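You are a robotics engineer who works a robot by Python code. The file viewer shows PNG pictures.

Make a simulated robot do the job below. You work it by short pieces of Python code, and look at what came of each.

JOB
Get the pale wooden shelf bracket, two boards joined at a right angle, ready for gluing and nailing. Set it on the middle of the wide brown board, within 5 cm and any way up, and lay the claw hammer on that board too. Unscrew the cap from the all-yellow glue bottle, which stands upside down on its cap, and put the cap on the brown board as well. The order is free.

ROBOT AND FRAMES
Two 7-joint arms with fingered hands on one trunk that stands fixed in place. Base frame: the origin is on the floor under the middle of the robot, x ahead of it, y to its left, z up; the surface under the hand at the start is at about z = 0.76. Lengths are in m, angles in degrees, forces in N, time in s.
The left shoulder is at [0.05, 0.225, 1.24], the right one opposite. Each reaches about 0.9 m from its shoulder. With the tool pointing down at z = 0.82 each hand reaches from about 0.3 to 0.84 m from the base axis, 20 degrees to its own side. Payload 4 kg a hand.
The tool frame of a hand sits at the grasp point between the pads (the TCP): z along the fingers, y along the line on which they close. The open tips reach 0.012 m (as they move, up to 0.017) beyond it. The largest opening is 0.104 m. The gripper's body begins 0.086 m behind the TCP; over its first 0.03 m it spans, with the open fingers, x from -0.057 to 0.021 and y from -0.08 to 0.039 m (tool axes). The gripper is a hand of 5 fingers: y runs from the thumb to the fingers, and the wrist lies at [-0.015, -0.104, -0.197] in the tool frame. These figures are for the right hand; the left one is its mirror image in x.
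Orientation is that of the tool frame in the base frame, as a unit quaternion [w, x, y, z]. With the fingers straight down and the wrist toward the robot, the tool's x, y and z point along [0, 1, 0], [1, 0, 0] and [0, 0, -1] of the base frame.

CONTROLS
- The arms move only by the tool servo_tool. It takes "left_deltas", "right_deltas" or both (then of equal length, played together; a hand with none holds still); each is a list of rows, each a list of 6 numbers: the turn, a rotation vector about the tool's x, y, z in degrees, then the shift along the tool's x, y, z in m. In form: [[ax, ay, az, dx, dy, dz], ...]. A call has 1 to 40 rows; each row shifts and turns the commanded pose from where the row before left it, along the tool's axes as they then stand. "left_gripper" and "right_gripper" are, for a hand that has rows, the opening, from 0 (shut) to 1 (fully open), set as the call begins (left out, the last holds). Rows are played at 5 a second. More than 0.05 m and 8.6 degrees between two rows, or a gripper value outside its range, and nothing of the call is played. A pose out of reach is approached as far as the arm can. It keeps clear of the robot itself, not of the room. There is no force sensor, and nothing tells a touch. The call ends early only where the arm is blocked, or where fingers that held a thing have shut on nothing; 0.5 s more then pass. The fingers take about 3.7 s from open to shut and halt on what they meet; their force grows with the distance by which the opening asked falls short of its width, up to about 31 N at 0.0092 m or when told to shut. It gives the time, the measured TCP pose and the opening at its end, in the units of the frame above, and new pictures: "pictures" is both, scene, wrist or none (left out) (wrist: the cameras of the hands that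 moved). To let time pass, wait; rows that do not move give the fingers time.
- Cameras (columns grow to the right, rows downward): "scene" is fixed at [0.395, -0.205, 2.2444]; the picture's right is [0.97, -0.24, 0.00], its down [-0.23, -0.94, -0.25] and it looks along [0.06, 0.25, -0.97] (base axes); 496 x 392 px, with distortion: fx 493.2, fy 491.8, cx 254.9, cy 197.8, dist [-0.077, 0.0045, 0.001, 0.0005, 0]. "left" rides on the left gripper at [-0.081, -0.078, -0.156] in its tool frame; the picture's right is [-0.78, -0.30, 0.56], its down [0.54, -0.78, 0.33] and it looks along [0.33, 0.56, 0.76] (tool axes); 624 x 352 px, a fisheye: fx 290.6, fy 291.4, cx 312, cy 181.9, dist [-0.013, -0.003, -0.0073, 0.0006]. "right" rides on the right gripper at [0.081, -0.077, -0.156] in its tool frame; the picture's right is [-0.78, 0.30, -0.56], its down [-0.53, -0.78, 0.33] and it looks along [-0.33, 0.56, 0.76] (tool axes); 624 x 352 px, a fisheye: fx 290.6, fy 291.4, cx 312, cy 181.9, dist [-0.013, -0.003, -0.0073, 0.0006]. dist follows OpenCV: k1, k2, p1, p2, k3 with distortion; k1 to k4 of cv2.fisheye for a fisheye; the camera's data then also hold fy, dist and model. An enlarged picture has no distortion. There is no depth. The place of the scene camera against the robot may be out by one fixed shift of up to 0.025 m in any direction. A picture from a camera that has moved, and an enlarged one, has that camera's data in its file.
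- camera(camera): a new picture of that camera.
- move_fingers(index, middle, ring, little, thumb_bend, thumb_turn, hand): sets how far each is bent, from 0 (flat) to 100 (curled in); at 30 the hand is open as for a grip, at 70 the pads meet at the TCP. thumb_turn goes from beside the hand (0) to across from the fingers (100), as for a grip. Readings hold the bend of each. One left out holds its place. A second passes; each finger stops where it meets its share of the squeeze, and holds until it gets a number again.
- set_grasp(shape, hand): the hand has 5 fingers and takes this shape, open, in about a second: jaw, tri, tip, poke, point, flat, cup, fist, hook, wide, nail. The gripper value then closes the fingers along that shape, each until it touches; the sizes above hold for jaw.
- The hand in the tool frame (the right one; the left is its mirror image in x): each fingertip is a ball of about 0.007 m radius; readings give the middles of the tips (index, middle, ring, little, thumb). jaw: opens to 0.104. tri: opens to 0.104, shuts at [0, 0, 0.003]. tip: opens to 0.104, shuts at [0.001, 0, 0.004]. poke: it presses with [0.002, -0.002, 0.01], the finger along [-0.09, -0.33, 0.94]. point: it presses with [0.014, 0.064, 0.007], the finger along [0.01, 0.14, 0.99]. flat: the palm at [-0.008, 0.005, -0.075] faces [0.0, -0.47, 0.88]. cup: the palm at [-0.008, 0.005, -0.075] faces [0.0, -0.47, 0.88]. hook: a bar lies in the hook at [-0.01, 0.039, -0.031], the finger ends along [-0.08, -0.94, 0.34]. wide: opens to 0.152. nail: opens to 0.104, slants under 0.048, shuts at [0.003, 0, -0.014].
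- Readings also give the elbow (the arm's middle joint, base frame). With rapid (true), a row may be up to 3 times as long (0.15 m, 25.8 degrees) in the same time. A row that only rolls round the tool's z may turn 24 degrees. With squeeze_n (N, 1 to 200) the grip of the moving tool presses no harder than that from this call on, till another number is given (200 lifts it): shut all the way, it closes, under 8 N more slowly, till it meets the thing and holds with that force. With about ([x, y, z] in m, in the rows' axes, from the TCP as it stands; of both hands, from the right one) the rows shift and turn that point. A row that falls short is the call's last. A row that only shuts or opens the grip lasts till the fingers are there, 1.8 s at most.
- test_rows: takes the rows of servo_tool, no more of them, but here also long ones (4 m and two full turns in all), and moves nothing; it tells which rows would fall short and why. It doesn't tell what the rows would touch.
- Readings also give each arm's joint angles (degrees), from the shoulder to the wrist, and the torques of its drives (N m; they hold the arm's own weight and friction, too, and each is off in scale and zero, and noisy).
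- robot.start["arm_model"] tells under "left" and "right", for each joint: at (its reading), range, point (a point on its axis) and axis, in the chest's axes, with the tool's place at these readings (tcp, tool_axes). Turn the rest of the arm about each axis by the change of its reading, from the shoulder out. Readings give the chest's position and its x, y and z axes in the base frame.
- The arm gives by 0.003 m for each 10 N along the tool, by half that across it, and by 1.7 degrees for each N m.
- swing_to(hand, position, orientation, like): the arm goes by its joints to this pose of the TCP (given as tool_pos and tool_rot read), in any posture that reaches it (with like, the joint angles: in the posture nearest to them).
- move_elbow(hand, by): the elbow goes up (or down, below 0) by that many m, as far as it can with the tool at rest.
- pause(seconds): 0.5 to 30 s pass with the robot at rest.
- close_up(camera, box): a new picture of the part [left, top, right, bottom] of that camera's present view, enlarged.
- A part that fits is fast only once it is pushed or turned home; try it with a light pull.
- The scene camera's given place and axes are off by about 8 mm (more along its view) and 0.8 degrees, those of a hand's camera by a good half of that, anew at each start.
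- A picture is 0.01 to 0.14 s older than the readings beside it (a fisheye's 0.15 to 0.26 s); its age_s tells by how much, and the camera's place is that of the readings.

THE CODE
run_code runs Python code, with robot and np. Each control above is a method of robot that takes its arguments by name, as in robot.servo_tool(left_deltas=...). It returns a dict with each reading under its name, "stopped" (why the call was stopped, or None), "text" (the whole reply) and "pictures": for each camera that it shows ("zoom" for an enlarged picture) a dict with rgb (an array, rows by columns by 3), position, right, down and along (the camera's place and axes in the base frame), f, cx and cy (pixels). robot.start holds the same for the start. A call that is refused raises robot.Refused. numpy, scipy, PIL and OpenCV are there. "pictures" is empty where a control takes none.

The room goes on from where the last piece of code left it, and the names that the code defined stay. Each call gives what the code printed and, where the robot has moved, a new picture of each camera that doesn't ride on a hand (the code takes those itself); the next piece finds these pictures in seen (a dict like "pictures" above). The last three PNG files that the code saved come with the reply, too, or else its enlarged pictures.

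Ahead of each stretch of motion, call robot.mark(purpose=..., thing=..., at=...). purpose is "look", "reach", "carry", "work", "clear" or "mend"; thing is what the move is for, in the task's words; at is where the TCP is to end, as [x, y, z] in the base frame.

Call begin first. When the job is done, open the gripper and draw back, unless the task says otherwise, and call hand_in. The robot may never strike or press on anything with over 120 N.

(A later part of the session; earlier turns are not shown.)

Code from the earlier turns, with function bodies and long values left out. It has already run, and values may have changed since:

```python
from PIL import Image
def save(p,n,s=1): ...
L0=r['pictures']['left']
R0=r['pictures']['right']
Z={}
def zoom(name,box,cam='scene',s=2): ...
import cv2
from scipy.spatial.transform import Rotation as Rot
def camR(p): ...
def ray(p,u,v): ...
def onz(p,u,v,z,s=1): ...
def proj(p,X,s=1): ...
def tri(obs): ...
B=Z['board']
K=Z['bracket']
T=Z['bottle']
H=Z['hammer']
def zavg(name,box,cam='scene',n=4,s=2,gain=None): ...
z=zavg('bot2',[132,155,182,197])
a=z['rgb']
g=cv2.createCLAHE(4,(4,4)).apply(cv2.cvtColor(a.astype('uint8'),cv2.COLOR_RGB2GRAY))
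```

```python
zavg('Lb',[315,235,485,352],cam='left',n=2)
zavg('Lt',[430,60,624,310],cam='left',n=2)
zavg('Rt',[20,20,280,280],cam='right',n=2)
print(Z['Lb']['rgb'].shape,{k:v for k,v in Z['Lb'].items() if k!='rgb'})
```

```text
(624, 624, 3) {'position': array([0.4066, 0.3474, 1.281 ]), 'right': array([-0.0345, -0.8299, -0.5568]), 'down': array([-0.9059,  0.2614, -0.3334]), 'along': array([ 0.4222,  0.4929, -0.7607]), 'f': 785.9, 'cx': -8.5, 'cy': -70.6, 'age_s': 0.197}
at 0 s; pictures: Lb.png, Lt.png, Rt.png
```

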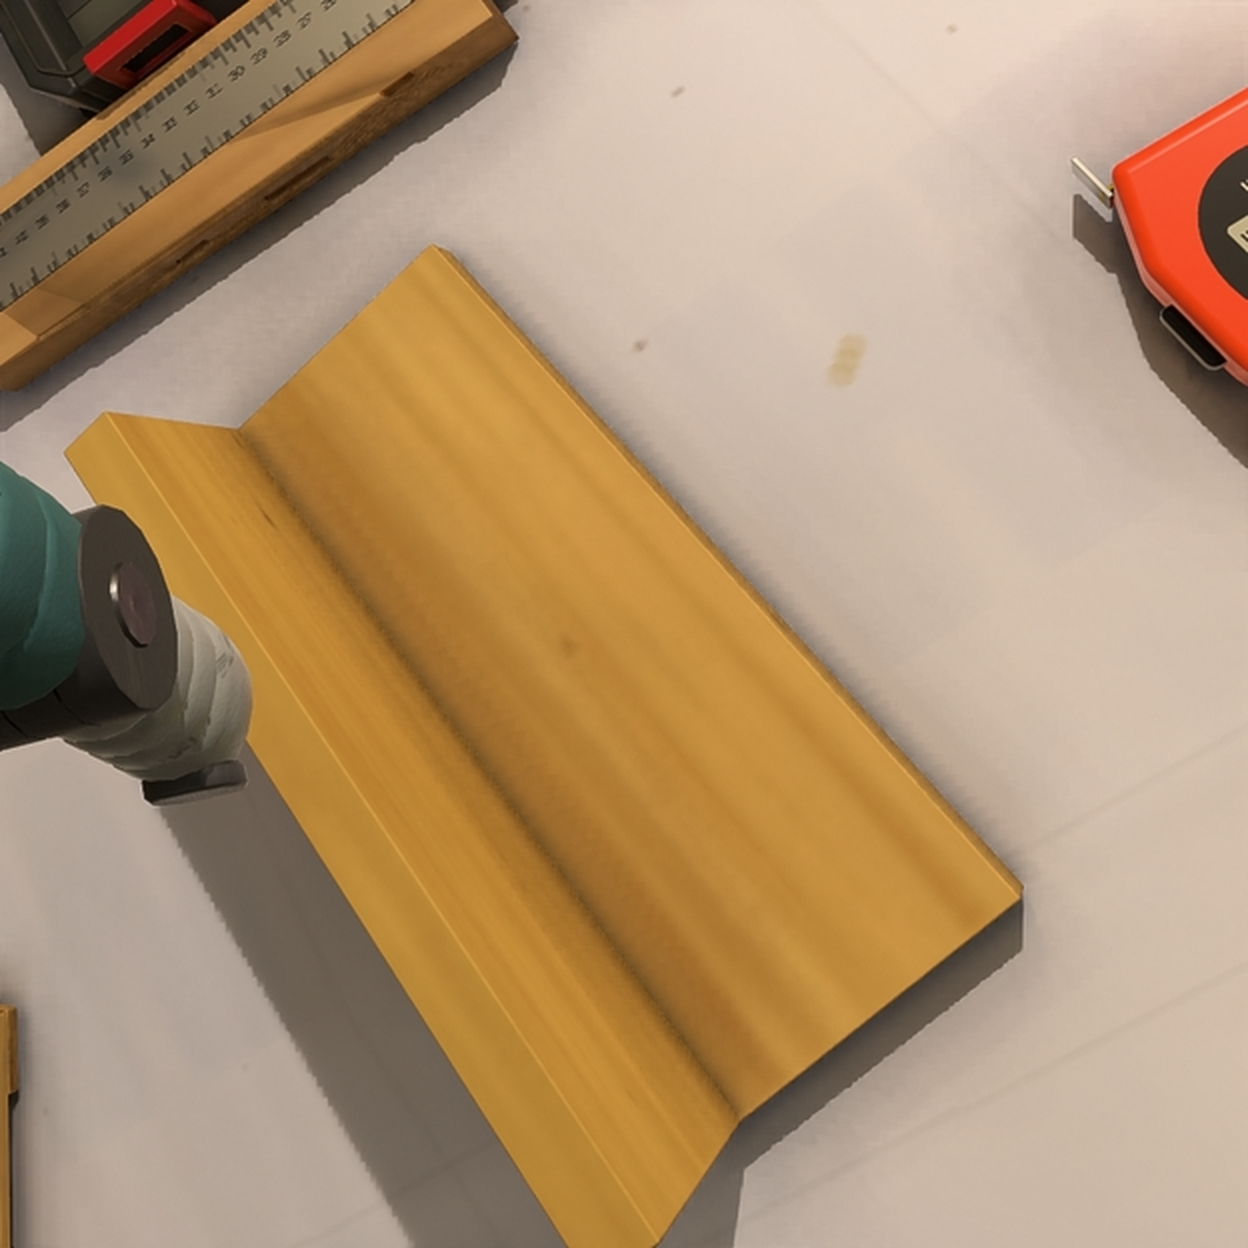

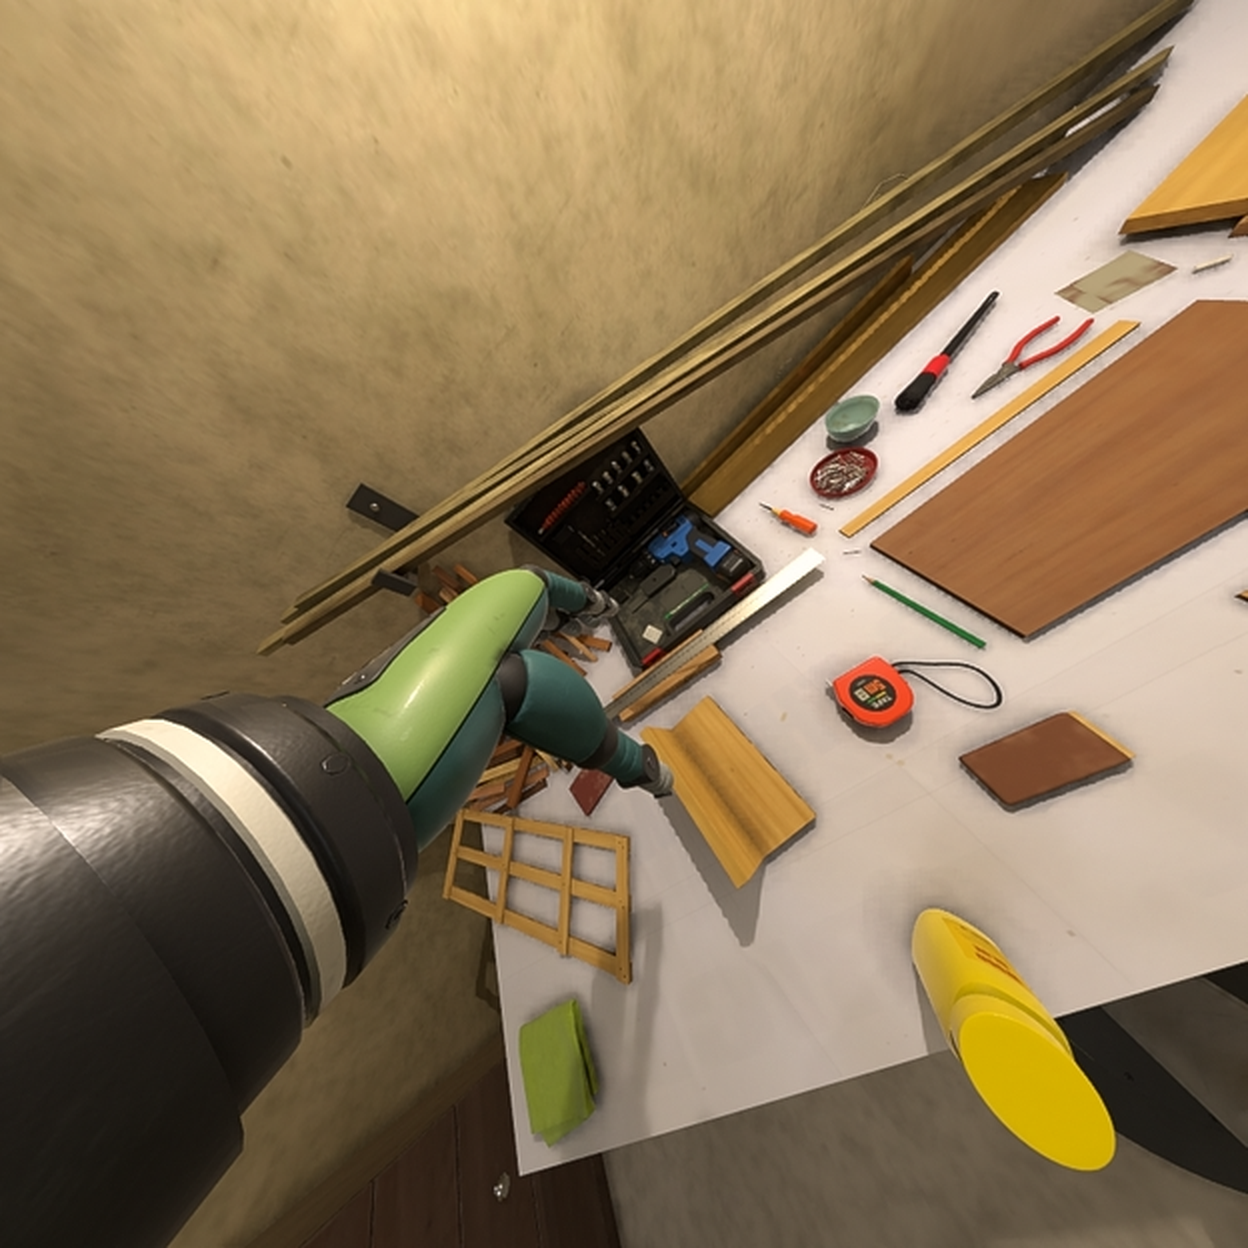

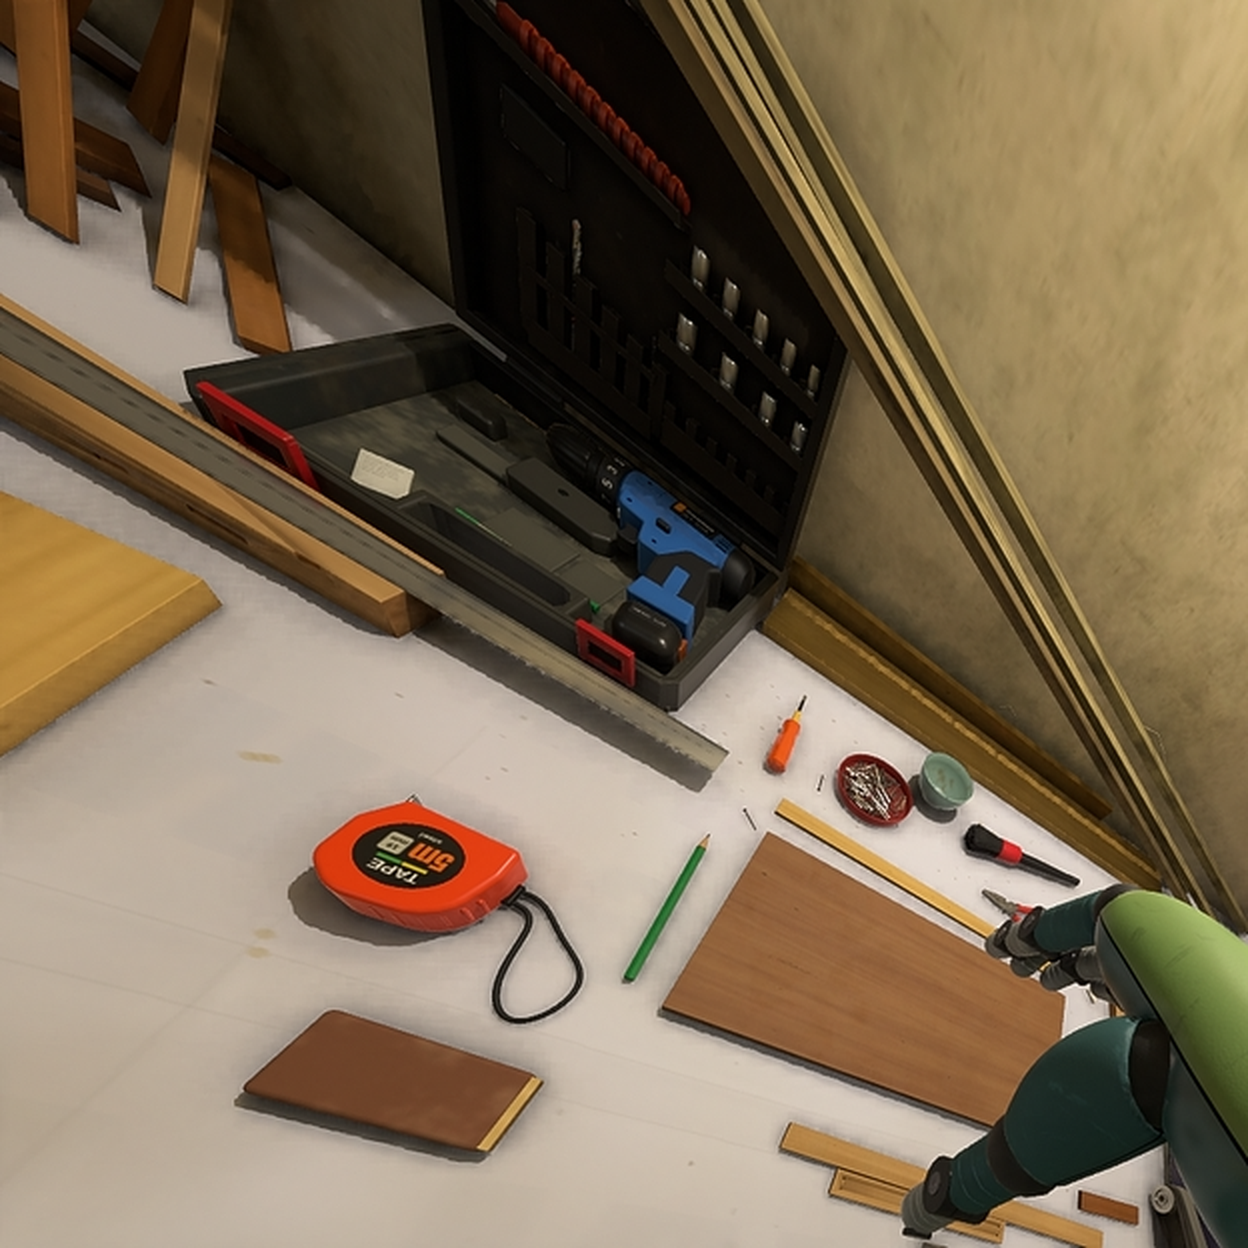

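```python
from scipy.optimize import least_squares
Lb,Lt,Rt=Z['Lb'],Z['Lt'],Z['Rt']
for n in ('bottle','bracket','hammer','board','bot2','wide'): Z[n]['cam']='scene'
Lb['cam']=Lt['cam']=L0['cam']='left'; Rt['cam']=R0['cam']='right'
PTS={
'bfar':[(Lb,434,244),(K,820,325),(Rt,201,579)],
'bnear':[(Lb,1021,897),(K,430,720)],
'ifar':[(Lb,240,430),(K,643,177)],
'inear':[(Lb,738,1120),(K,248,568)],
'tfi':[(Lb,107,412),(K,621,58)],
'tfo':[(Lb,64,454),(K,586,27)],
'tni':[(Lb,659,1243),(K,206,466)],
'T1':[(Lb,641,346),(K,762,498),(Rt,208,682)],
'T2':[(Lb,847,360),(K,770,640),(Rt,260,757)],
'T3':[(Lb,678,92),(K,977,518),(Rt,399,695)],
'T4':[(Lt,1071,933),(T,696,742)],
'T5':[(Lt,665,1065),(Z['b3'],634,646)],
'c1':[(B,394,54),(Lt,871,545),(Rt,769,831)],
'c2':[(B,173,238),(Lt,1027,637),(Rt,663,1008)],
'c4':[(B,816,518),(Lt,1197,299),(Rt,1064,994)],
'pen':[(B,319,41),(Lt,863,575),(Rt,709,834)],
'nail':[(B,383,29),(Lt,851,553),(Rt,749,819)],
}
Z['b3']['cam']='scene'
CAL={c:np.zeros(6) for c in('scene','left','right')}
def cor(p,cal=None):
    c=(cal or CAL)[p['cam']]; R=camR(p); U,_,V=np.linalg.svd(R); R=U@V; q=dict(p); q['position']=np.array(p['position'])+R@c[:3]
    R2=R@Rot.from_rotvec(c[3:]).as_matrix(); q['right'],q['down'],q['along']=R2.T; return q
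def bundle(verbose=True):
    global CAL,XP,ZT
    names=list(PTS); X0=[tri([(cor(p),u,v,2) for p,u,v in PTS[n]])[0] for n in names]
    def res(x):
        cal={c:x[6*i:6*i+6] for i,c in enumerate(('scene','left','right'))}; r=[]
        r+=list(cal['scene']/np.array([.006,.006,.01,.009,.009,.009]))
        for c in('left','right'): r+=list(cal[c]/np.array([.003,.003,.005,.005,.005,.005]))
        zt=x[18]; r.append((zt-.76)/.004)
        for i,n in enumerate(names):
            X=x[19+3*i:22+3*i]
            for p,u,v in PTS[n]:
                sig=1.5 if p['cam']=='scene' else 1.5+0.0012*2*p['f']
                r+=list((proj(cor(p,cal),X,2)[0]-[u,v])/sig)
            if n[0]=='T': r.append((X[2]-zt)/.0003)
        return np.array(r)
    x0=np.r_[CAL['scene'],CAL['left'],CAL['right'],.76,np.ravel(X0)]
    s=least_squares(res,x0,loss='soft_l1',x_scale=0.01); x=s.x
    CAL={c:x[6*i:6*i+6] for i,c in enumerate(('scene','left','right'))}; ZT=x[18]
    XP={n:x[19+3*i:22+3*i] for i,n in enumerate(names)}
    print('cost',s.cost,'max',np.abs(s.fun).max(),'zt',ZT); print(CAL)
    if verbose:
        for n in names: print(n,XP[n],[np.round(proj(cor(p),XP[n],2)[0]-[u,v],1) for p,u,v in PTS[n]])
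bundle()
```

```text
cost 39.371803763381344 max 24.019495286195564 zt 0.7602486999161933
{'scene': array([ 0.0004, -0.0052, -0.0013,  0.0043,  0.0017, -0.0066]), 'left': array([ 0.0004, -0.0002,  0.0013,  0.0003,  0.0018, -0.0011]), 'right': array([ 0.0001,  0.001 , -0.0008, -0.0017, -0.0003,  0.0008])}
bfar [0.5021 0.5069 0.7787] [array([-2. ,  2.2]), array([0.5, 0.6]), array([-0. , -0.6])]
bnear [0.3339 0.3902 0.7806] [array([-0.1,  0.3]), array([0.1, 0. ])]
ifar [0.4522 0.5774 0.7834] [array([-0.1, -0.1]), array([-0.,  0.])]
inear [0.2819 0.4656 0.7725] [array([ 0.2, -0.2]), array([-0.1, -0. ])]
tfi [0.4507 0.5696 0.884 ] [array([ 0.7, -0. ]), array([-0. , -0.2])]
tfo [0.4418 0.5893 0.8747] [array([ 1.2, -0.4]), array([-0.1, -0.2])]
tni [0.2822 0.4643 0.8638] [array([ 1.3, -1.1]), array([-0.4, -0.3])]
T1 [0.4675 0.4542 0.7603] [array([-0.6,  0.9]), array([0.1, 0.1]), array([0.1, 0.1])]
T2 [0.4581 0.3998 0.7603] [array([0.3, 0.7]), array([ 0.1, -0.2]), array([0.1, 0.2])]
T3 [0.5415 0.4282 0.7603] [array([-1.4,  0.7]), array([0.3, 0.3]), array([-0.3,  0.3])]
T4 [0.2511 0.2123 0.7602] [array([2.2, 0.4]), array([ 0.2, -0.5])]
T5 [0.0686 0.6804 0.7603] [array([-24.5, -44.4]), array([-0.3,  0.5])]
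c1 [0.6947 0.2213 0.7736] [array([-0. ,  0.4]), array([-0.9, -2. ]), array([-1. , -0.1])]
c2 [0.5184 0.1335 0.769 ] [array([-0.4,  0.2]), array([-0.2, -0.3]), array([ 0.3, -0.4])]
c4 [ 0.8756 -0.1439  0.7728] [array([ 0. , -0.2]), array([-0.1, -0.1]), array([0.2, 1.5])]
pen [0.6488 0.2443 0.7671] [array([-0.1,  0.2]), array([-0.3,  0.2]), array([ 0.3, -0.4])]
nail [0.6949 0.2446 0.761 ] [array([-0. , -0.3]), array([ 0.3, -0. ]), array([0.1, 0.6])]
at 0 s; pictures: none, as the robot has not moved
```

```python
PTS.pop('T5'); bundle(False)
def brk(x,a,b,c):
    x0,y0,th,L,W,Hh,t,t2=x; e1=np.array([np.cos(th),np.sin(th),0]); e2=np.array([np.sin(th),-np.cos(th),0])
    return np.array([x0,y0,ZT])+e1*L*(a-.5)+e2*[0,t,W][b]+np.array([0,0,[0,t2,Hh][c]])
idx={'bfar':(1,2,1),'bnear':(0,2,1),'ifar':(1,1,1),'inear':(0,1,1),'tfi':(1,1,2),'tfo':(1,0,2),'tni':(0,1,2)}
ob=[(idx[n],p,u,v) for n in idx for p,u,v in PTS[n]]+[((0,0,2),K,170,436),((0,2,0),K,435,739),((1,2,0),K,822,346),((1,2,0),Rt,221,603),((0,0,2),Lt,739,887)]
s=least_squares(lambda x:np.ravel([proj(cor(p),brk(x,*i),2)[0]-[u,v] for i,p,u,v in ob]),[.36,.53,.6,.2,.1,.1,.017,.017]); BR=s.x; print(BR,np.degrees(BR[2]),np.abs(s.fun).max())
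BC=np.array([onz(cor(B),*uv,0.772,2) for uv in [(394,54),(173,238),(591,719),(816,518)]]); print(BC,BC.mean(0),np.linalg.norm(BC[0]-BC[1]),np.linalg.norm(BC[2]-BC[1]),np.degrees(np.arctan2(*(BC[0]-BC[1])[1::-1])),np.degrees(np.arctan2(*(BC[2]-BC[1])[1::-1])))
# bottle top
b2=Z['bot2']
rim=[(b2,u,v) for u,v in[(203,245),(390,62),(572,235),(380,416),(257,115),(520,115),(520,358),(255,365)]]+[(Lt,u,v) for u,v in [(961,1040),(988,1011),(1115,1140),(1085,1170),(1060,1048),(1010,1128)]]
def rr(x): return [np.linalg.norm(onz(cor(p),u,v,x[2],2)[:2]-x[:2])-x[3] for p,u,v in rim]
s=least_squares(rr,[.21,.3,.9,.028]); print('cap',s.x,s.fun)
print([onz(cor(b2),u,v,.762,2)[:2]-s.x[:2] for u,v in[(375,605),(470,657),(600,684),(690,660),(745,580),(773,480),(758,415)]])
print([onz(cor(Lt),u,v,.762,2)[:2]-s.x[:2] for u,v in[(912,950),(915,920),(932,909),(955,914)]])
H=Z['hammer']
for uv in [(535,150),(290,500),(385,235),(492,375),(705,635)]: print(onz(cor(H),*uv,0.775,2))
print('edge',onz(cor(T),0,150,.76,2),onz(cor(H),442,776,.76,2))
AM=robot.start['arm_model']; CH=np.array([0,0,1.24])
def fk(h,q,full=False):
    m=AM[h]; R=np.eye(3); t=np.zeros(3); P=[];A=[]
    for i in range(7):
        a=np.array(m['axis'][i]);a/=np.linalg.norm(a); p=np.array(m['point'][i]); P.append(R@p+t+CH); A.append(R@a)
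        Ri=Rot.from_rotvec(a*np.radians(q[i]-m['at'][i])).as_matrix(); t=t+R@(p-Ri@p); R=R@Ri
    pos=R@np.array(m['tcp'])+t+CH; Rt_=R@Rot.from_matrix(np.array(m['tool_axes']).T).as_matrix()
    return (pos,Rt_,np.array(P),np.array(A)) if full else (pos,Rt_)
for h in('left','right'):
    pos,R,P,A=fk(h,AM[h]['at'],True); print(pos,(P-pos)@R,A@R)
```

```text
cost 3.3869909636897155 max 0.990539722795539 zt 0.7601047789180715
{'scene': array([ 0.0003, -0.0052, -0.0016,  0.0046,  0.0014, -0.0051]), 'left': array([ 0.0005, -0.0005,  0.0005, -0.0007,  0.    , -0.0008]), 'right': array([-0.0002,  0.0009, -0.0008, -0.0021, -0.001 ,  0.0016])}
[0.3575 0.5368 0.6032 0.2058 0.1059 0.1058 0.0171 0.0179] 34.56225736637395 2.973445770724311
[[ 0.6948  0.2223  0.772 ]
 [ 0.518   0.1333  0.772 ]
 [ 0.6978 -0.2305  0.772 ]
 [ 0.8749 -0.1441  0.772 ]] [ 0.6964 -0.0047  0.772 ] 0.19798196147599156 0.40583740989589284 26.706217500596537 -63.69726144797649
cap [0.2175 0.3022 0.911  0.0289] [ 0.0003  0.0004 -0.0007 -0.0001  0.0011 -0.0009 -0.0003 -0.0003 -0.0007  0.0011  0.0001 -0.0001  0.001  -0.0008]
[array([-0.0347, -0.008 ]), array([-0.0207, -0.0209]), array([-0.    , -0.0309]), array([ 0.0157, -0.0303]), array([ 0.0276, -0.0186]), array([ 0.0357, -0.0022]), array([0.0355, 0.0099])]
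[array([-0.003 ,  0.0337]), array([0.0228, 0.0224]), array([0.0347, 0.0046]), array([ 0.0337, -0.0126])]
[ 0.5384 -0.1734  0.775 ]
[ 0.458  -0.2404  0.775 ]
[ 0.4968 -0.1845  0.775 ]
[ 0.514  -0.2234  0.775 ]
[ 0.5487 -0.2952  0.775 ]
edge [0.1006 0.419  0.76  ] [ 0.4787 -0.3128  0.76  ]
[0.453  0.4498 1.1239] [[-0.1512 -0.4759 -0.1161]
 [-0.0848 -0.4536 -0.1161]
 [ 0.0109 -0.4161 -0.0949]
 [ 0.2292 -0.3109 -0.0531]
 [ 0.1695 -0.2346 -0.0995]
 [ 0.015  -0.1045 -0.1973]
 [ 0.015  -0.0713 -0.1534]] [[-0.948  -0.3183 -0.0001]
 [-0.3096  0.9222 -0.2316]
 [-0.912  -0.3569 -0.2022]
 [-0.3169  0.2998  0.8998]
 [ 0.6885 -0.5798  0.4357]
 [-0.7253 -0.5498  0.4143]
 [ 0.     -0.6018 -0.7987]]
[ 0.5391 -0.0005  1.0264] [[ 0.0093 -0.5128 -0.2136]
 [-0.0571 -0.5351 -0.2137]
 [-0.1075 -0.4672 -0.1514]
 [-0.2151 -0.2937 -0.0144]
 [-0.1552 -0.2216 -0.067 ]
 [-0.015  -0.1044 -0.1972]
 [-0.015  -0.0714 -0.1533]] [[-0.948  -0.3182 -0.0005]
 [ 0.1945 -0.5808  0.7904]
 [-0.48    0.6463  0.5931]
 [-0.7196  0.0966 -0.6877]
 [ 0.6248  0.5223 -0.5804]
 [-0.7751  0.5047 -0.3802]
 [-0.      0.6018  0.7986]]
at 0 s; pictures: none, as the robot has not moved
```

```python
from scipy.spatial.transform import Slerp
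def q2R(q): return Rot.from_quat([q[1],q[2],q[3],q[0]]).as_matrix()
def R2q(R): x,y,z,w=Rot.from_matrix(R).as_quat(); return [w,x,y,z]
def Rdown(yaw):
    a=np.radians(yaw); y=np.array([np.cos(a),np.sin(a),0]); z=np.array([0,0,-1.]); return np.array([np.cross(y,z),y,z]).T
def Rz(d): return Rot.from_euler('z',d,degrees=True).as_matrix()
ST=dict(robot.start)
CMD={h:(np.array(ST[h+'_tool_pos']),q2R(ST[h+'_tool_rot'])) for h in('left','right')}
def meas(h): return np.array(ST[h+'_tool_pos']),q2R(ST[h+'_tool_rot'])
def path(start,wps,v=0.04,w=7.5,blend=0.04,n=None,ease=2.0):
    """poses through waypoints, corners rounded, eased at both ends"""
    P=[start]+[(np.array(p,float),R) for p,R in wps]
    L=[max(np.linalg.norm(b[0]-a[0])/v,np.degrees(Rot.from_matrix(a[1].T@b[1]).magnitude())/w,1e-6) for a,b in zip(P,P[1:])]
    S=np.r_[0,np.cumsum(L)]; sl=Slerp(S,Rot.from_matrix([p[1] for p in P])); pos=np.array([p[0] for p in P])
    if n is None: n=int(np.ceil(S[-1]+ease))
    tt=np.linspace(0,n,n*20+1); e=min(ease,n/2); vel=np.clip(np.minimum(tt,n-tt)/e,0,1); s=np.r_[0,np.cumsum((vel[1:]+vel[:-1])/2)]; s=(s/s[-1]*S[-1])[20::20]
    out=[]
    for si in s:
        b=max(0,min(blend/v,si,S[-1]-si)); ss=np.clip(si+np.linspace(-b,b,11),0,S[-1])
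        out.append((np.array([np.interp(ss,S,pos[:,k]).mean() for k in range(3)]),sl(ss).mean().as_matrix()))
    return out
def rows(start,poses):
    out=[];p,R=start
    for p2,R2 in poses:
        out.append([float(x) for x in np.r_[np.degrees(Rot.from_matrix(R.T@R2).as_rotvec()),R.T@(p2-p)]]); p,R=p2,R2
    return out
def rep(h):
    p,R=meas(h); print(h,'t',ST['clock'],'pos',p,'err',p-CMD[h][0],'rot err',np.degrees(Rot.from_matrix(R@CMD[h][1].T).as_rotvec()).round(1),'w',ST[h+'_grip_width'],'bend',ST[h+'_bend'],'\n  q',ST[h+'_joint angles'],'tq',ST[h+'_joint torques'],'elbow',ST[h+'_elbow'])
def upd(r):
    ST.update({k:v for k,v in r.items() if k!='pictures'})
    if r.get('stopped'): print('STOPPED',r['stopped'])
    return r
def play(left=None,right=None,lg=None,rg=None,**kw):
    a=dict(kw)
    for h,ps,g in(('left',left,lg),('right',right,rg)):
        if ps is not None:
            a[h+'_deltas']=rows(CMD[h],ps)
            if g is not None: a[h+'_gripper']=g
    r=upd(robot.servo_tool(**a))
    for h,ps in(('left',left),('right',right)):
        if ps is not None: CMD[h]=ps[-1]; rep(h)
    return r
def test(left=None,right=None):
    a={}
    for h,ps in(('left',left),('right',right)):
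        if ps is not None: a[h+'_deltas']=rows(CMD[h],[(np.array(p,float),R) for p,R in ps])
    r=robot.test_rows(**a); print(r['text']); return r
def snap(h,name):
    p=robot.camera(camera=h)['pictures'][h]; p['cam']=h; Z[name]=p; save(p,name+'.png',2); return p
def zm(name,box,cam='scene',n=2):
    z=zavg(name,[int(b) for b in box],cam,n); z['cam']=cam; return z
up=lambda d:np.array([0,0,d])
Hc=cor(H)
hn=onz(Hc,480,365,.78,2); he=onz(Hc,706,634,.78,2); ha=(he-hn)/np.linalg.norm(he-hn); print(hn,he,np.degrees(np.arctan2(ha[1],ha[0])))
hl=np.array([-ha[1],ha[0],0])
for nme,uv,z in [('claw',(290,503),.775),('face1',(505,112),.775),('face2',(570,185),.775),('top',(380,228),.775),('h1',(463,402),.775),('h2',(528,350),.775),('h3',(643,652),.775),('h4',(739,567),.775),('strip',(780,367),.765),('strip',(620,170),.765)]:
    d=onz(Hc,*uv,z,2)-hn; print(nme,round(d@ha,4),round(d@hl,4))
hyaw=np.degrees(np.arctan2(hl[1],hl[0]))
hg=hn+ha*0.006; hg[2]=.778
bc=BC.mean(0); e1=np.array([np.cos(np.radians(26.5)),np.sin(np.radians(26.5)),0]); e2=np.array([e1[1],-e1[0],0])
hp=bc+e2*0.115; hp[2]=.79
test(right=[(hg+up(.08),Rdown(hyaw)),(hg,Rdown(hyaw)),(hg+up(.08),Rdown(hyaw)),(hp+up(.06),Rdown(26.5)),(hp,Rdown(26.5))])
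bth=np.degrees(BR[2]); bg=(brk(BR,.5,0,2)+brk(BR,.5,1,2))/2-up(.03)
bp=bc-e2*.0445; bp[2]=bg[2]+.012
print(bg,bp)
test(left=[(bg+up(.08),Rdown(bth-90)),(bg,Rdown(bth-90)),(bg+up(.1),Rdown(bth-90))])
```

```text
[ 0.5113 -0.2203  0.78  ] [ 0.5485 -0.2947  0.78  ] -63.42467378988452
claw -0.0054 -0.0571
face1 -0.0416 0.0457
face2 -0.0178 0.0462
top -0.0406 0.0032
h1 0.0041 -0.0087
h2 0.0052 0.0118
h3 0.0769 -0.0143
h4 0.0773 0.017
strip 0.0494 0.0577
strip -0.0121 0.0592
every row is in reach
right fingertips at the last pose, as now bent (base frame): [[0.798, -0.076, 0.787], [0.806, -0.091, 0.786], [0.814, -0.106, 0.79], [0.819, -0.121, 0.809], [0.696, -0.134, 0.788]]
[0.3624 0.5297 0.8359] [0.6765 0.0351 0.8479]
every row is in reach
left fingertips at the last pose, as now bent (base frame): [[0.392, 0.479, 0.933], [0.406, 0.488, 0.932], [0.421, 0.497, 0.936], [0.431, 0.508, 0.955], [0.33, 0.579, 0.934]]
at 0 s; pictures: scene
```

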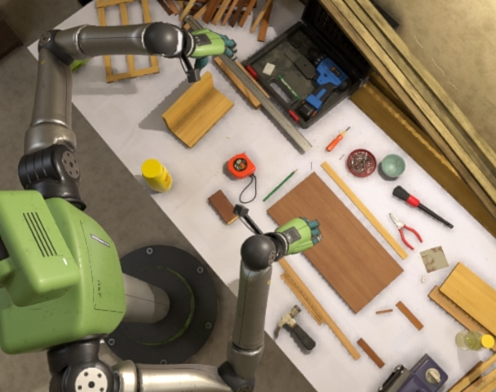

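```python
hg=hn+ha*0.006+hl*0.0015; hg[2]=.778
robot.mark(purpose='reach',thing='claw hammer',at=hg.tolist())
r=play(right=path(CMD['right'],[(hg+up(.11)+np.array([0,.02,0]),Rdown(hyaw)),(hg+up(.05),Rdown(hyaw))]),rg=0.58)
R1=snap('right','R1')
print(proj(cor(R1),[hn,he]))
z=zm('R1z',[260,170,420,330],'right')
```

```text
right t 2.5 pos [ 0.5158 -0.2238  0.8277] err [ 0.0005  0.0012 -0.0003] rot err [-0.1  0.1  0.1] w 0.0595 bend [47.0, 47.0, 47.0, 47.0, 48.0, 100.0] 
  q [21.9, 46.9, -37.5, 106.2, 42.5, -57.4, 12.5] tq [12.93, 8.11, 4.47, 5.5, -0.17, 0.79, -0.1] elbow [0.1569, -0.4718, 1.0153]
[[270.2591 242.8748]
 [347.3385 283.8923]]
at 2 s; pictures: scene, R1.png, R1z.png
```

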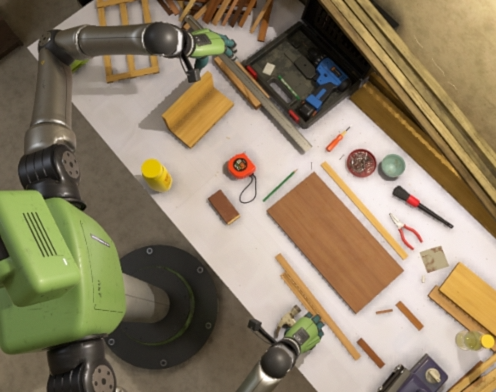

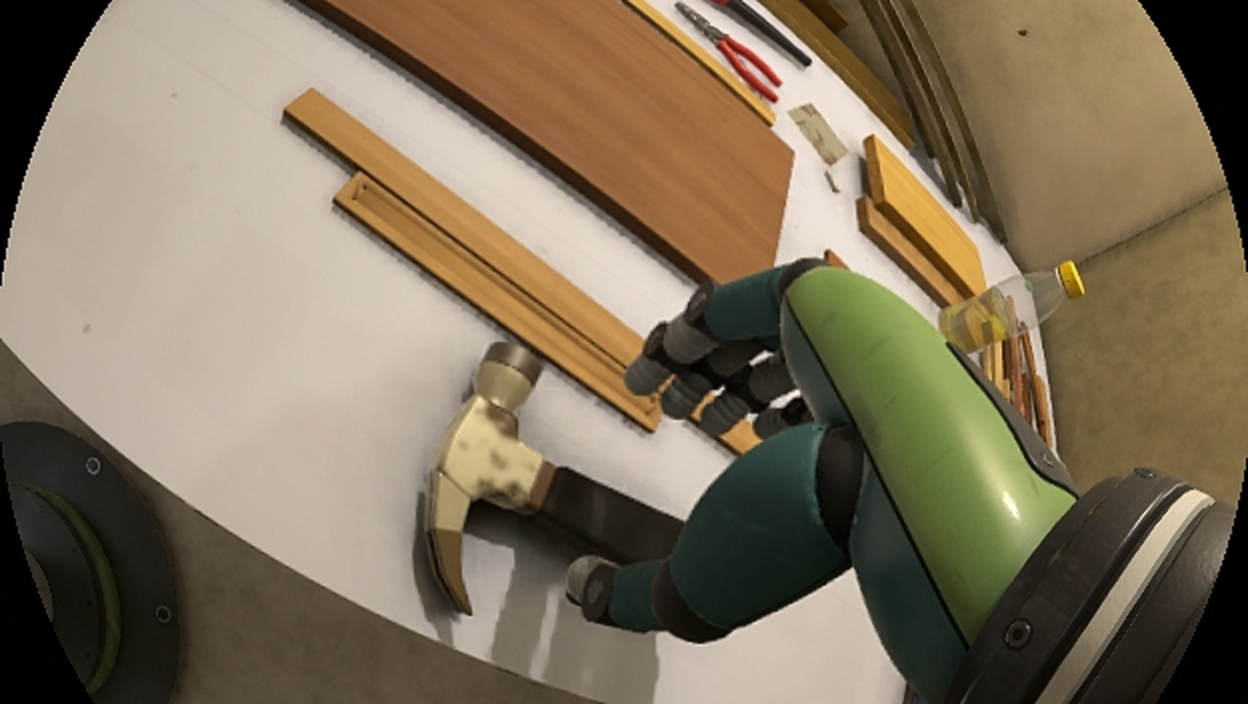

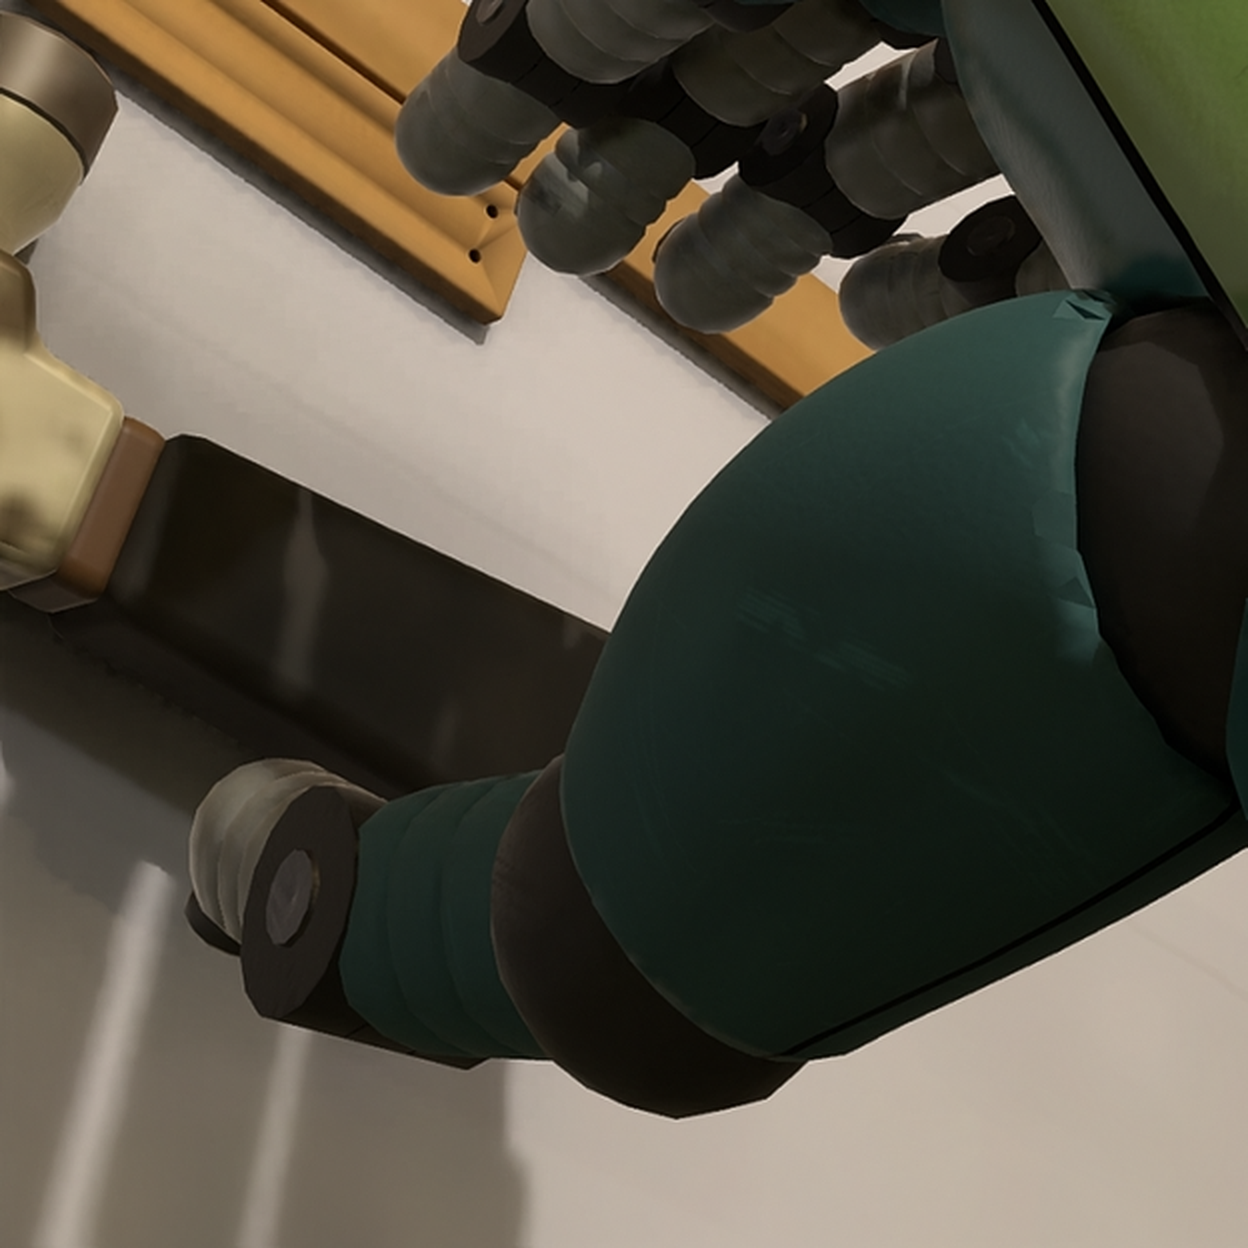

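```python
R1z=Z['R1z']
PTS['hole1']=[(H,780,325),(R1z,475,256)]; PTS['hole2']=[(H,805,305),(R1z,491,211)]
PTS['neck']=[(H,481,365),(R1z,116,503)]; PTS['claw']=[(H,290,503),(R1,470,613)]; PTS['c4'].append((R1,795,153))
PTS['hc']=[(H,526,350),(R1z,198,437)]
bundle()
print(ST['right_fingertips'])
```

```text
cost 4.525389114071017 max 0.8878488455464463 zt 0.7602545280781006
{'scene': array([ 0.0006, -0.0053, -0.0013,  0.0043,  0.0017, -0.0068]), 'left': array([ 0.0005, -0.0004,  0.0005, -0.0001,  0.0007, -0.0028]), 'right': array([-0.0003,  0.0005, -0.0002, -0.002 , -0.0006,  0.0006])}
bfar [0.5024 0.5071 0.7782] [array([-2.3,  1.8]), array([0.5, 0.7]), array([-0.1, -0.6])]
bnear [0.3342 0.3896 0.7822] [array([-0.,  0.]), array([0., 0.])]
ifar [0.4525 0.5792 0.7799] [array([-0.7, -0.6]), array([-0.1,  0.2])]
inear [0.2823 0.4646 0.7748] [array([ 0.3, -0.4]), array([-0.1, -0.1])]
tfi [0.4512 0.5732 0.8776] [array([ 0.7, -0. ]), array([-0. , -0.2])]
tfo [0.4423 0.5942 0.8662] [array([ 1.7, -0.6]), array([-0.2, -0.3])]
tni [0.2827 0.4631 0.8661] [array([ 1.3, -1.1]), array([-0.4, -0.3])]
T1 [0.4677 0.4541 0.7603] [array([-1. ,  0.4]), array([0.1, 0.2]), array([-0. ,  0.1])]
T2 [0.4583 0.3998 0.7603] [array([-0.4,  0.5]), array([0.1, 0. ]), array([0. , 0.3])]
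T3 [0.5418 0.4282 0.7603] [array([-1.5,  0.7]), array([0.2, 0.4]), array([-0.2,  0.2])]
T4 [0.2514 0.2122 0.7602] [array([1. , 0.2]), array([ 0.1, -0.3])]
c1 [0.6951 0.2215 0.7735] [array([-0.1,  0.4]), array([-0.9, -1.6]), array([-0.7, -0.1])]
c2 [0.5187 0.1335 0.7698] [array([-0.5,  0.1]), array([-0.2, -0. ]), array([ 0.8, -0.3])]
c4 [ 0.876  -0.1437  0.7736] [array([ 0.3, -0.6]), array([0.5, 0.1]), array([1.1, 1.3]), array([-1.8,  0.3])]
pen [0.6491 0.2444 0.7673] [array([-0.2,  0.2]), array([-0.3,  0.4]), array([ 0.6, -0.5])]
nail [0.6952 0.2447 0.761 ] [array([-0.1, -0.4]), array([0.3, 0.3]), array([0.5, 0.5])]
hole1 [ 0.5891 -0.2292  0.7652] [array([-0.,  0.]), array([-0.1, -0.1])]
hole2 [ 0.5965 -0.2259  0.765 ] [array([-0. , -0.3]), array([0.5, 1. ])]
neck [ 0.513  -0.2207  0.7799] [array([ 0. , -0.2]), array([0.2, 0.7])]
claw [ 0.4594 -0.2415  0.7718] [array([ 0.1, -0.1]), array([-0.1,  0.6])]
hc [ 0.5242 -0.22    0.784 ] [array([-0. ,  0.7]), array([-0.7, -2.1])]
[[0.0065, 0.0373, 0.0037], [-0.0111, 0.0376, 0.0041], [-0.0276, 0.0383, -0.0003], [-0.0422, 0.0408, -0.0123], [-0.0006, -0.0375, 0.0036]]
at 2 s; pictures: none, as the robot has not moved
```

```python
hg=XP['neck']+ha*0.007+hl*0.001; hg[2]=.7765
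r=play(right=path(CMD['right'],[(hg,Rdown(hyaw))],v=.02))
r=play(right=[CMD['right']],rg=0)
print(ST['right_fingertips']); print(r['text'][:600])
R2=snap('right','R2')
```

```text
right t 4.0 pos [ 0.5185 -0.2264  0.7768] err [0.0015 0.0001 0.0003] rot err [-0.1  0.1  0.1] w 0.0595 bend [47.0, 47.0, 47.0, 47.0, 48.0, 100.0] 
  q [19.6, 44.3, -39.1, 99.7, 40.3, -51.1, 9.9] tq [12.22, 8.26, 4.36, 5.48, -0.05, 0.91, -0.15] elbow [0.152, -0.4626, 0.9999]
right t 6.5 pos [ 0.5175 -0.2258  0.7774] err [0.0005 0.0007 0.0009] rot err [-0.1  0.1  0.1] w 0.0142 bend [64.0, 66.0, 68.0, 68.0, 61.0, 100.0] 
  q [19.5, 44.2, -39.2, 99.7, 40.2, -51.1, 9.9] tq [13.83, 7.25, 4.58, 5.41, -0.17, 0.95, -0.14] elbow [0.152, -0.4626, 0.9999]
[[0.0007, 0.0135, 0.0029], [-0.0106, 0.0135, 0.0026], [-0.0276, 0.0106, -0.0001], [-0.0419, 0.0118, -0.0116], [0.0016, -0.0196, 0.0031]]
clock: 6.5
left_tool_pos: [0.4518, 0.4488, 1.124]
left_tool_rot: [0.0, 0.584, 0.812, 0.0]
left_grip_width: 0.1033
left_shape: jaw
left_bend: [30.0, 30.0, 30.0, 30.0, 30.0, 97.0]
left_fingertips: [[-0.0055, 0.0573, 0.0023], [0.0108, 0.0594, 0.0043], [0.0278, 0.059, 0.0], [0.0426, 0.0571, -0.0191], [-0.0001, -0.0594, 0.0023]]
left_joint angles: [13.4, 78.0, 9.6, 120.6, 64.0, -89.9, 43.5]
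left_joint torques: [7.33, 13.88, 8.74, -0.04, -0.53, 0.62, 0.02]
left_elbow: [0.083, 0.5668, 1.1747]
right_tool_pos: [0.5175, -0.2258, 0.7774]
right_tool_rot: [0.0, 0.525, 0.851, -0.001]
right_grip_width: 0.014
at 6 s; pictures: scene, R2.png
```

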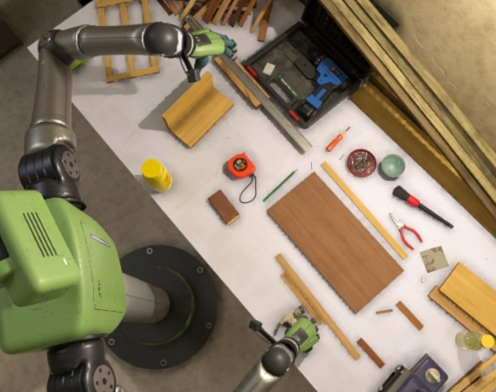

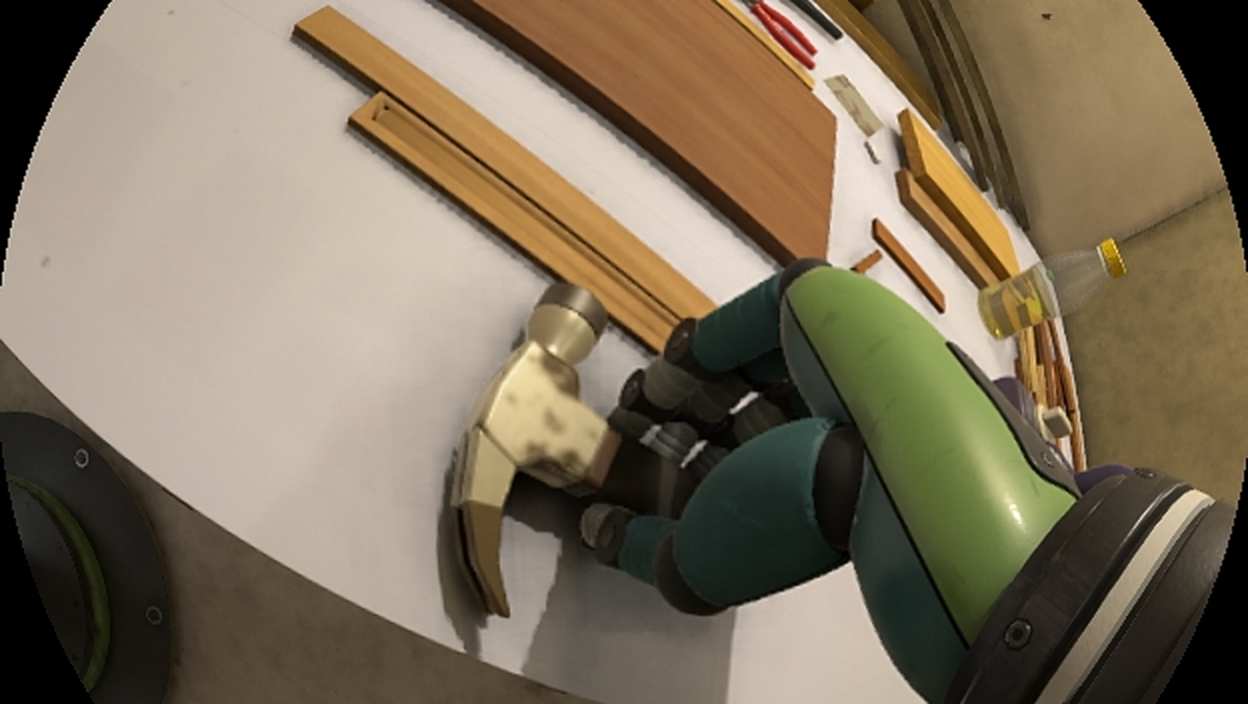

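```python
c2=cor(R2); cl=onz(c2,506,615,.7718,2); nk=onz(c2,606,456,.78,2); print(cl,nk,np.degrees(np.arctan2(*(cl-nk)[1::-1])),np.degrees(np.arctan2(*(XP['claw']-XP['neck'])[1::-1])))
hp=bc+e2*0.111; hp[2]=.7895
robot.mark(purpose='carry',thing='claw hammer',at=hp.tolist())
r=play(right=path(CMD['right'],[(hg+np.array([.005,.002,.045]),Rdown(hyaw))],v=.015))
R3=snap('right','R3'); print(ST['right_fingertips'])
```

```text
[ 0.457  -0.2358  0.7718] [ 0.5126 -0.2176  0.78  ] -161.7945479147965 -158.7100688711857
right t 8.1 pos [ 0.5225 -0.2237  0.8222] err [0.0005 0.0008 0.0007] rot err [-0.1  0.1  0.1] w 0.0126 bend [63.0, 66.0, 67.0, 70.0, 62.0, 100.0] 
  q [22.4, 45.8, -37.8, 104.4, 42.3, -57.0, 11.7] tq [15.08, 7.9, 5.63, 6.67, -0.16, 1.06, -0.02] elbow [0.1625, -0.4639, 1.0105]
[[0.0042, 0.0158, 0.0048], [-0.01, 0.0146, 0.0034], [-0.0282, 0.0128, 0.0007], [-0.0421, 0.0103, -0.0132], [0.0, -0.0187, 0.0025]]
at 8 s; pictures: scene, R3.png
```

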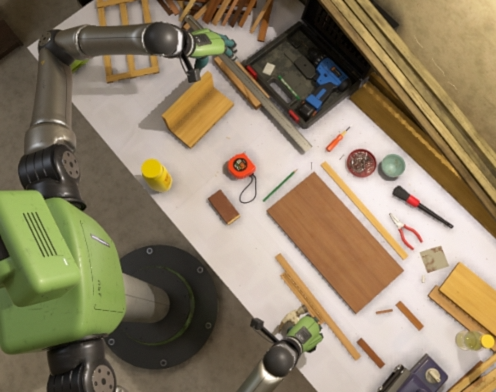

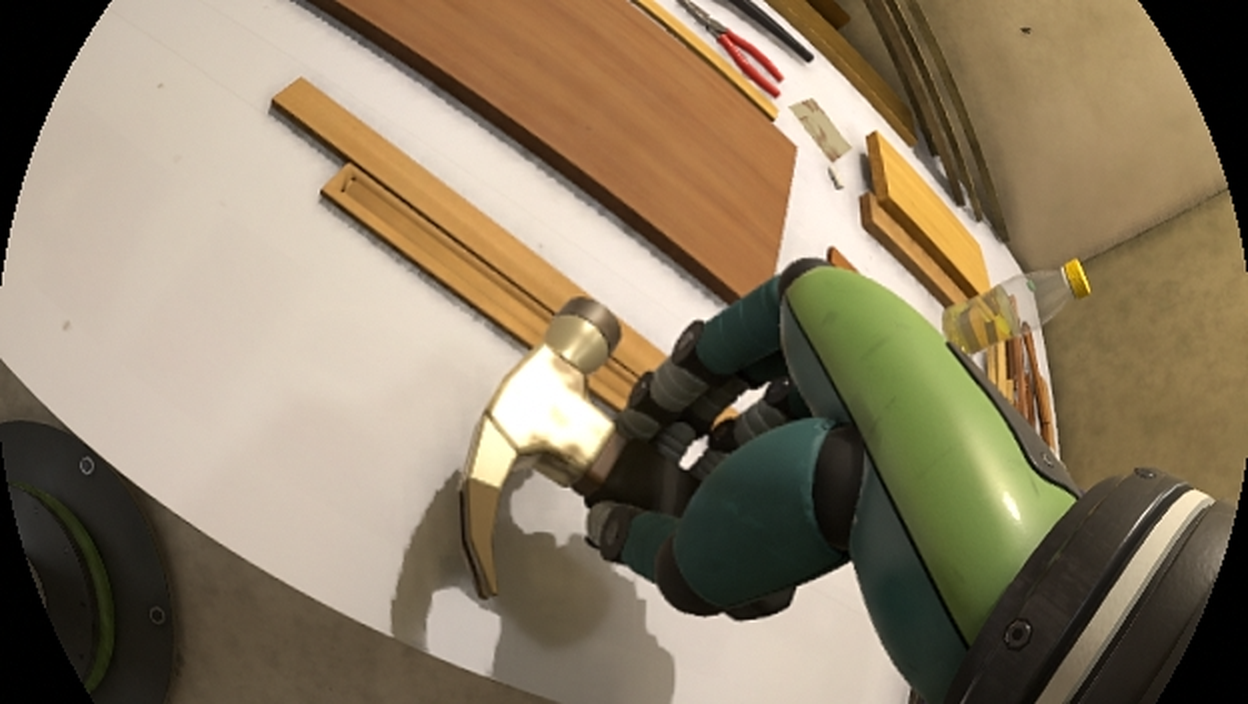

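```python
z=zm('R3z',[215,135,410,330],'right'); z=zm('S3z',[260,290,345,360]); R3b=snap('right','R3b')
```

```text
at 8 s; pictures: R3z.png, S3z.png, R3b.png
```

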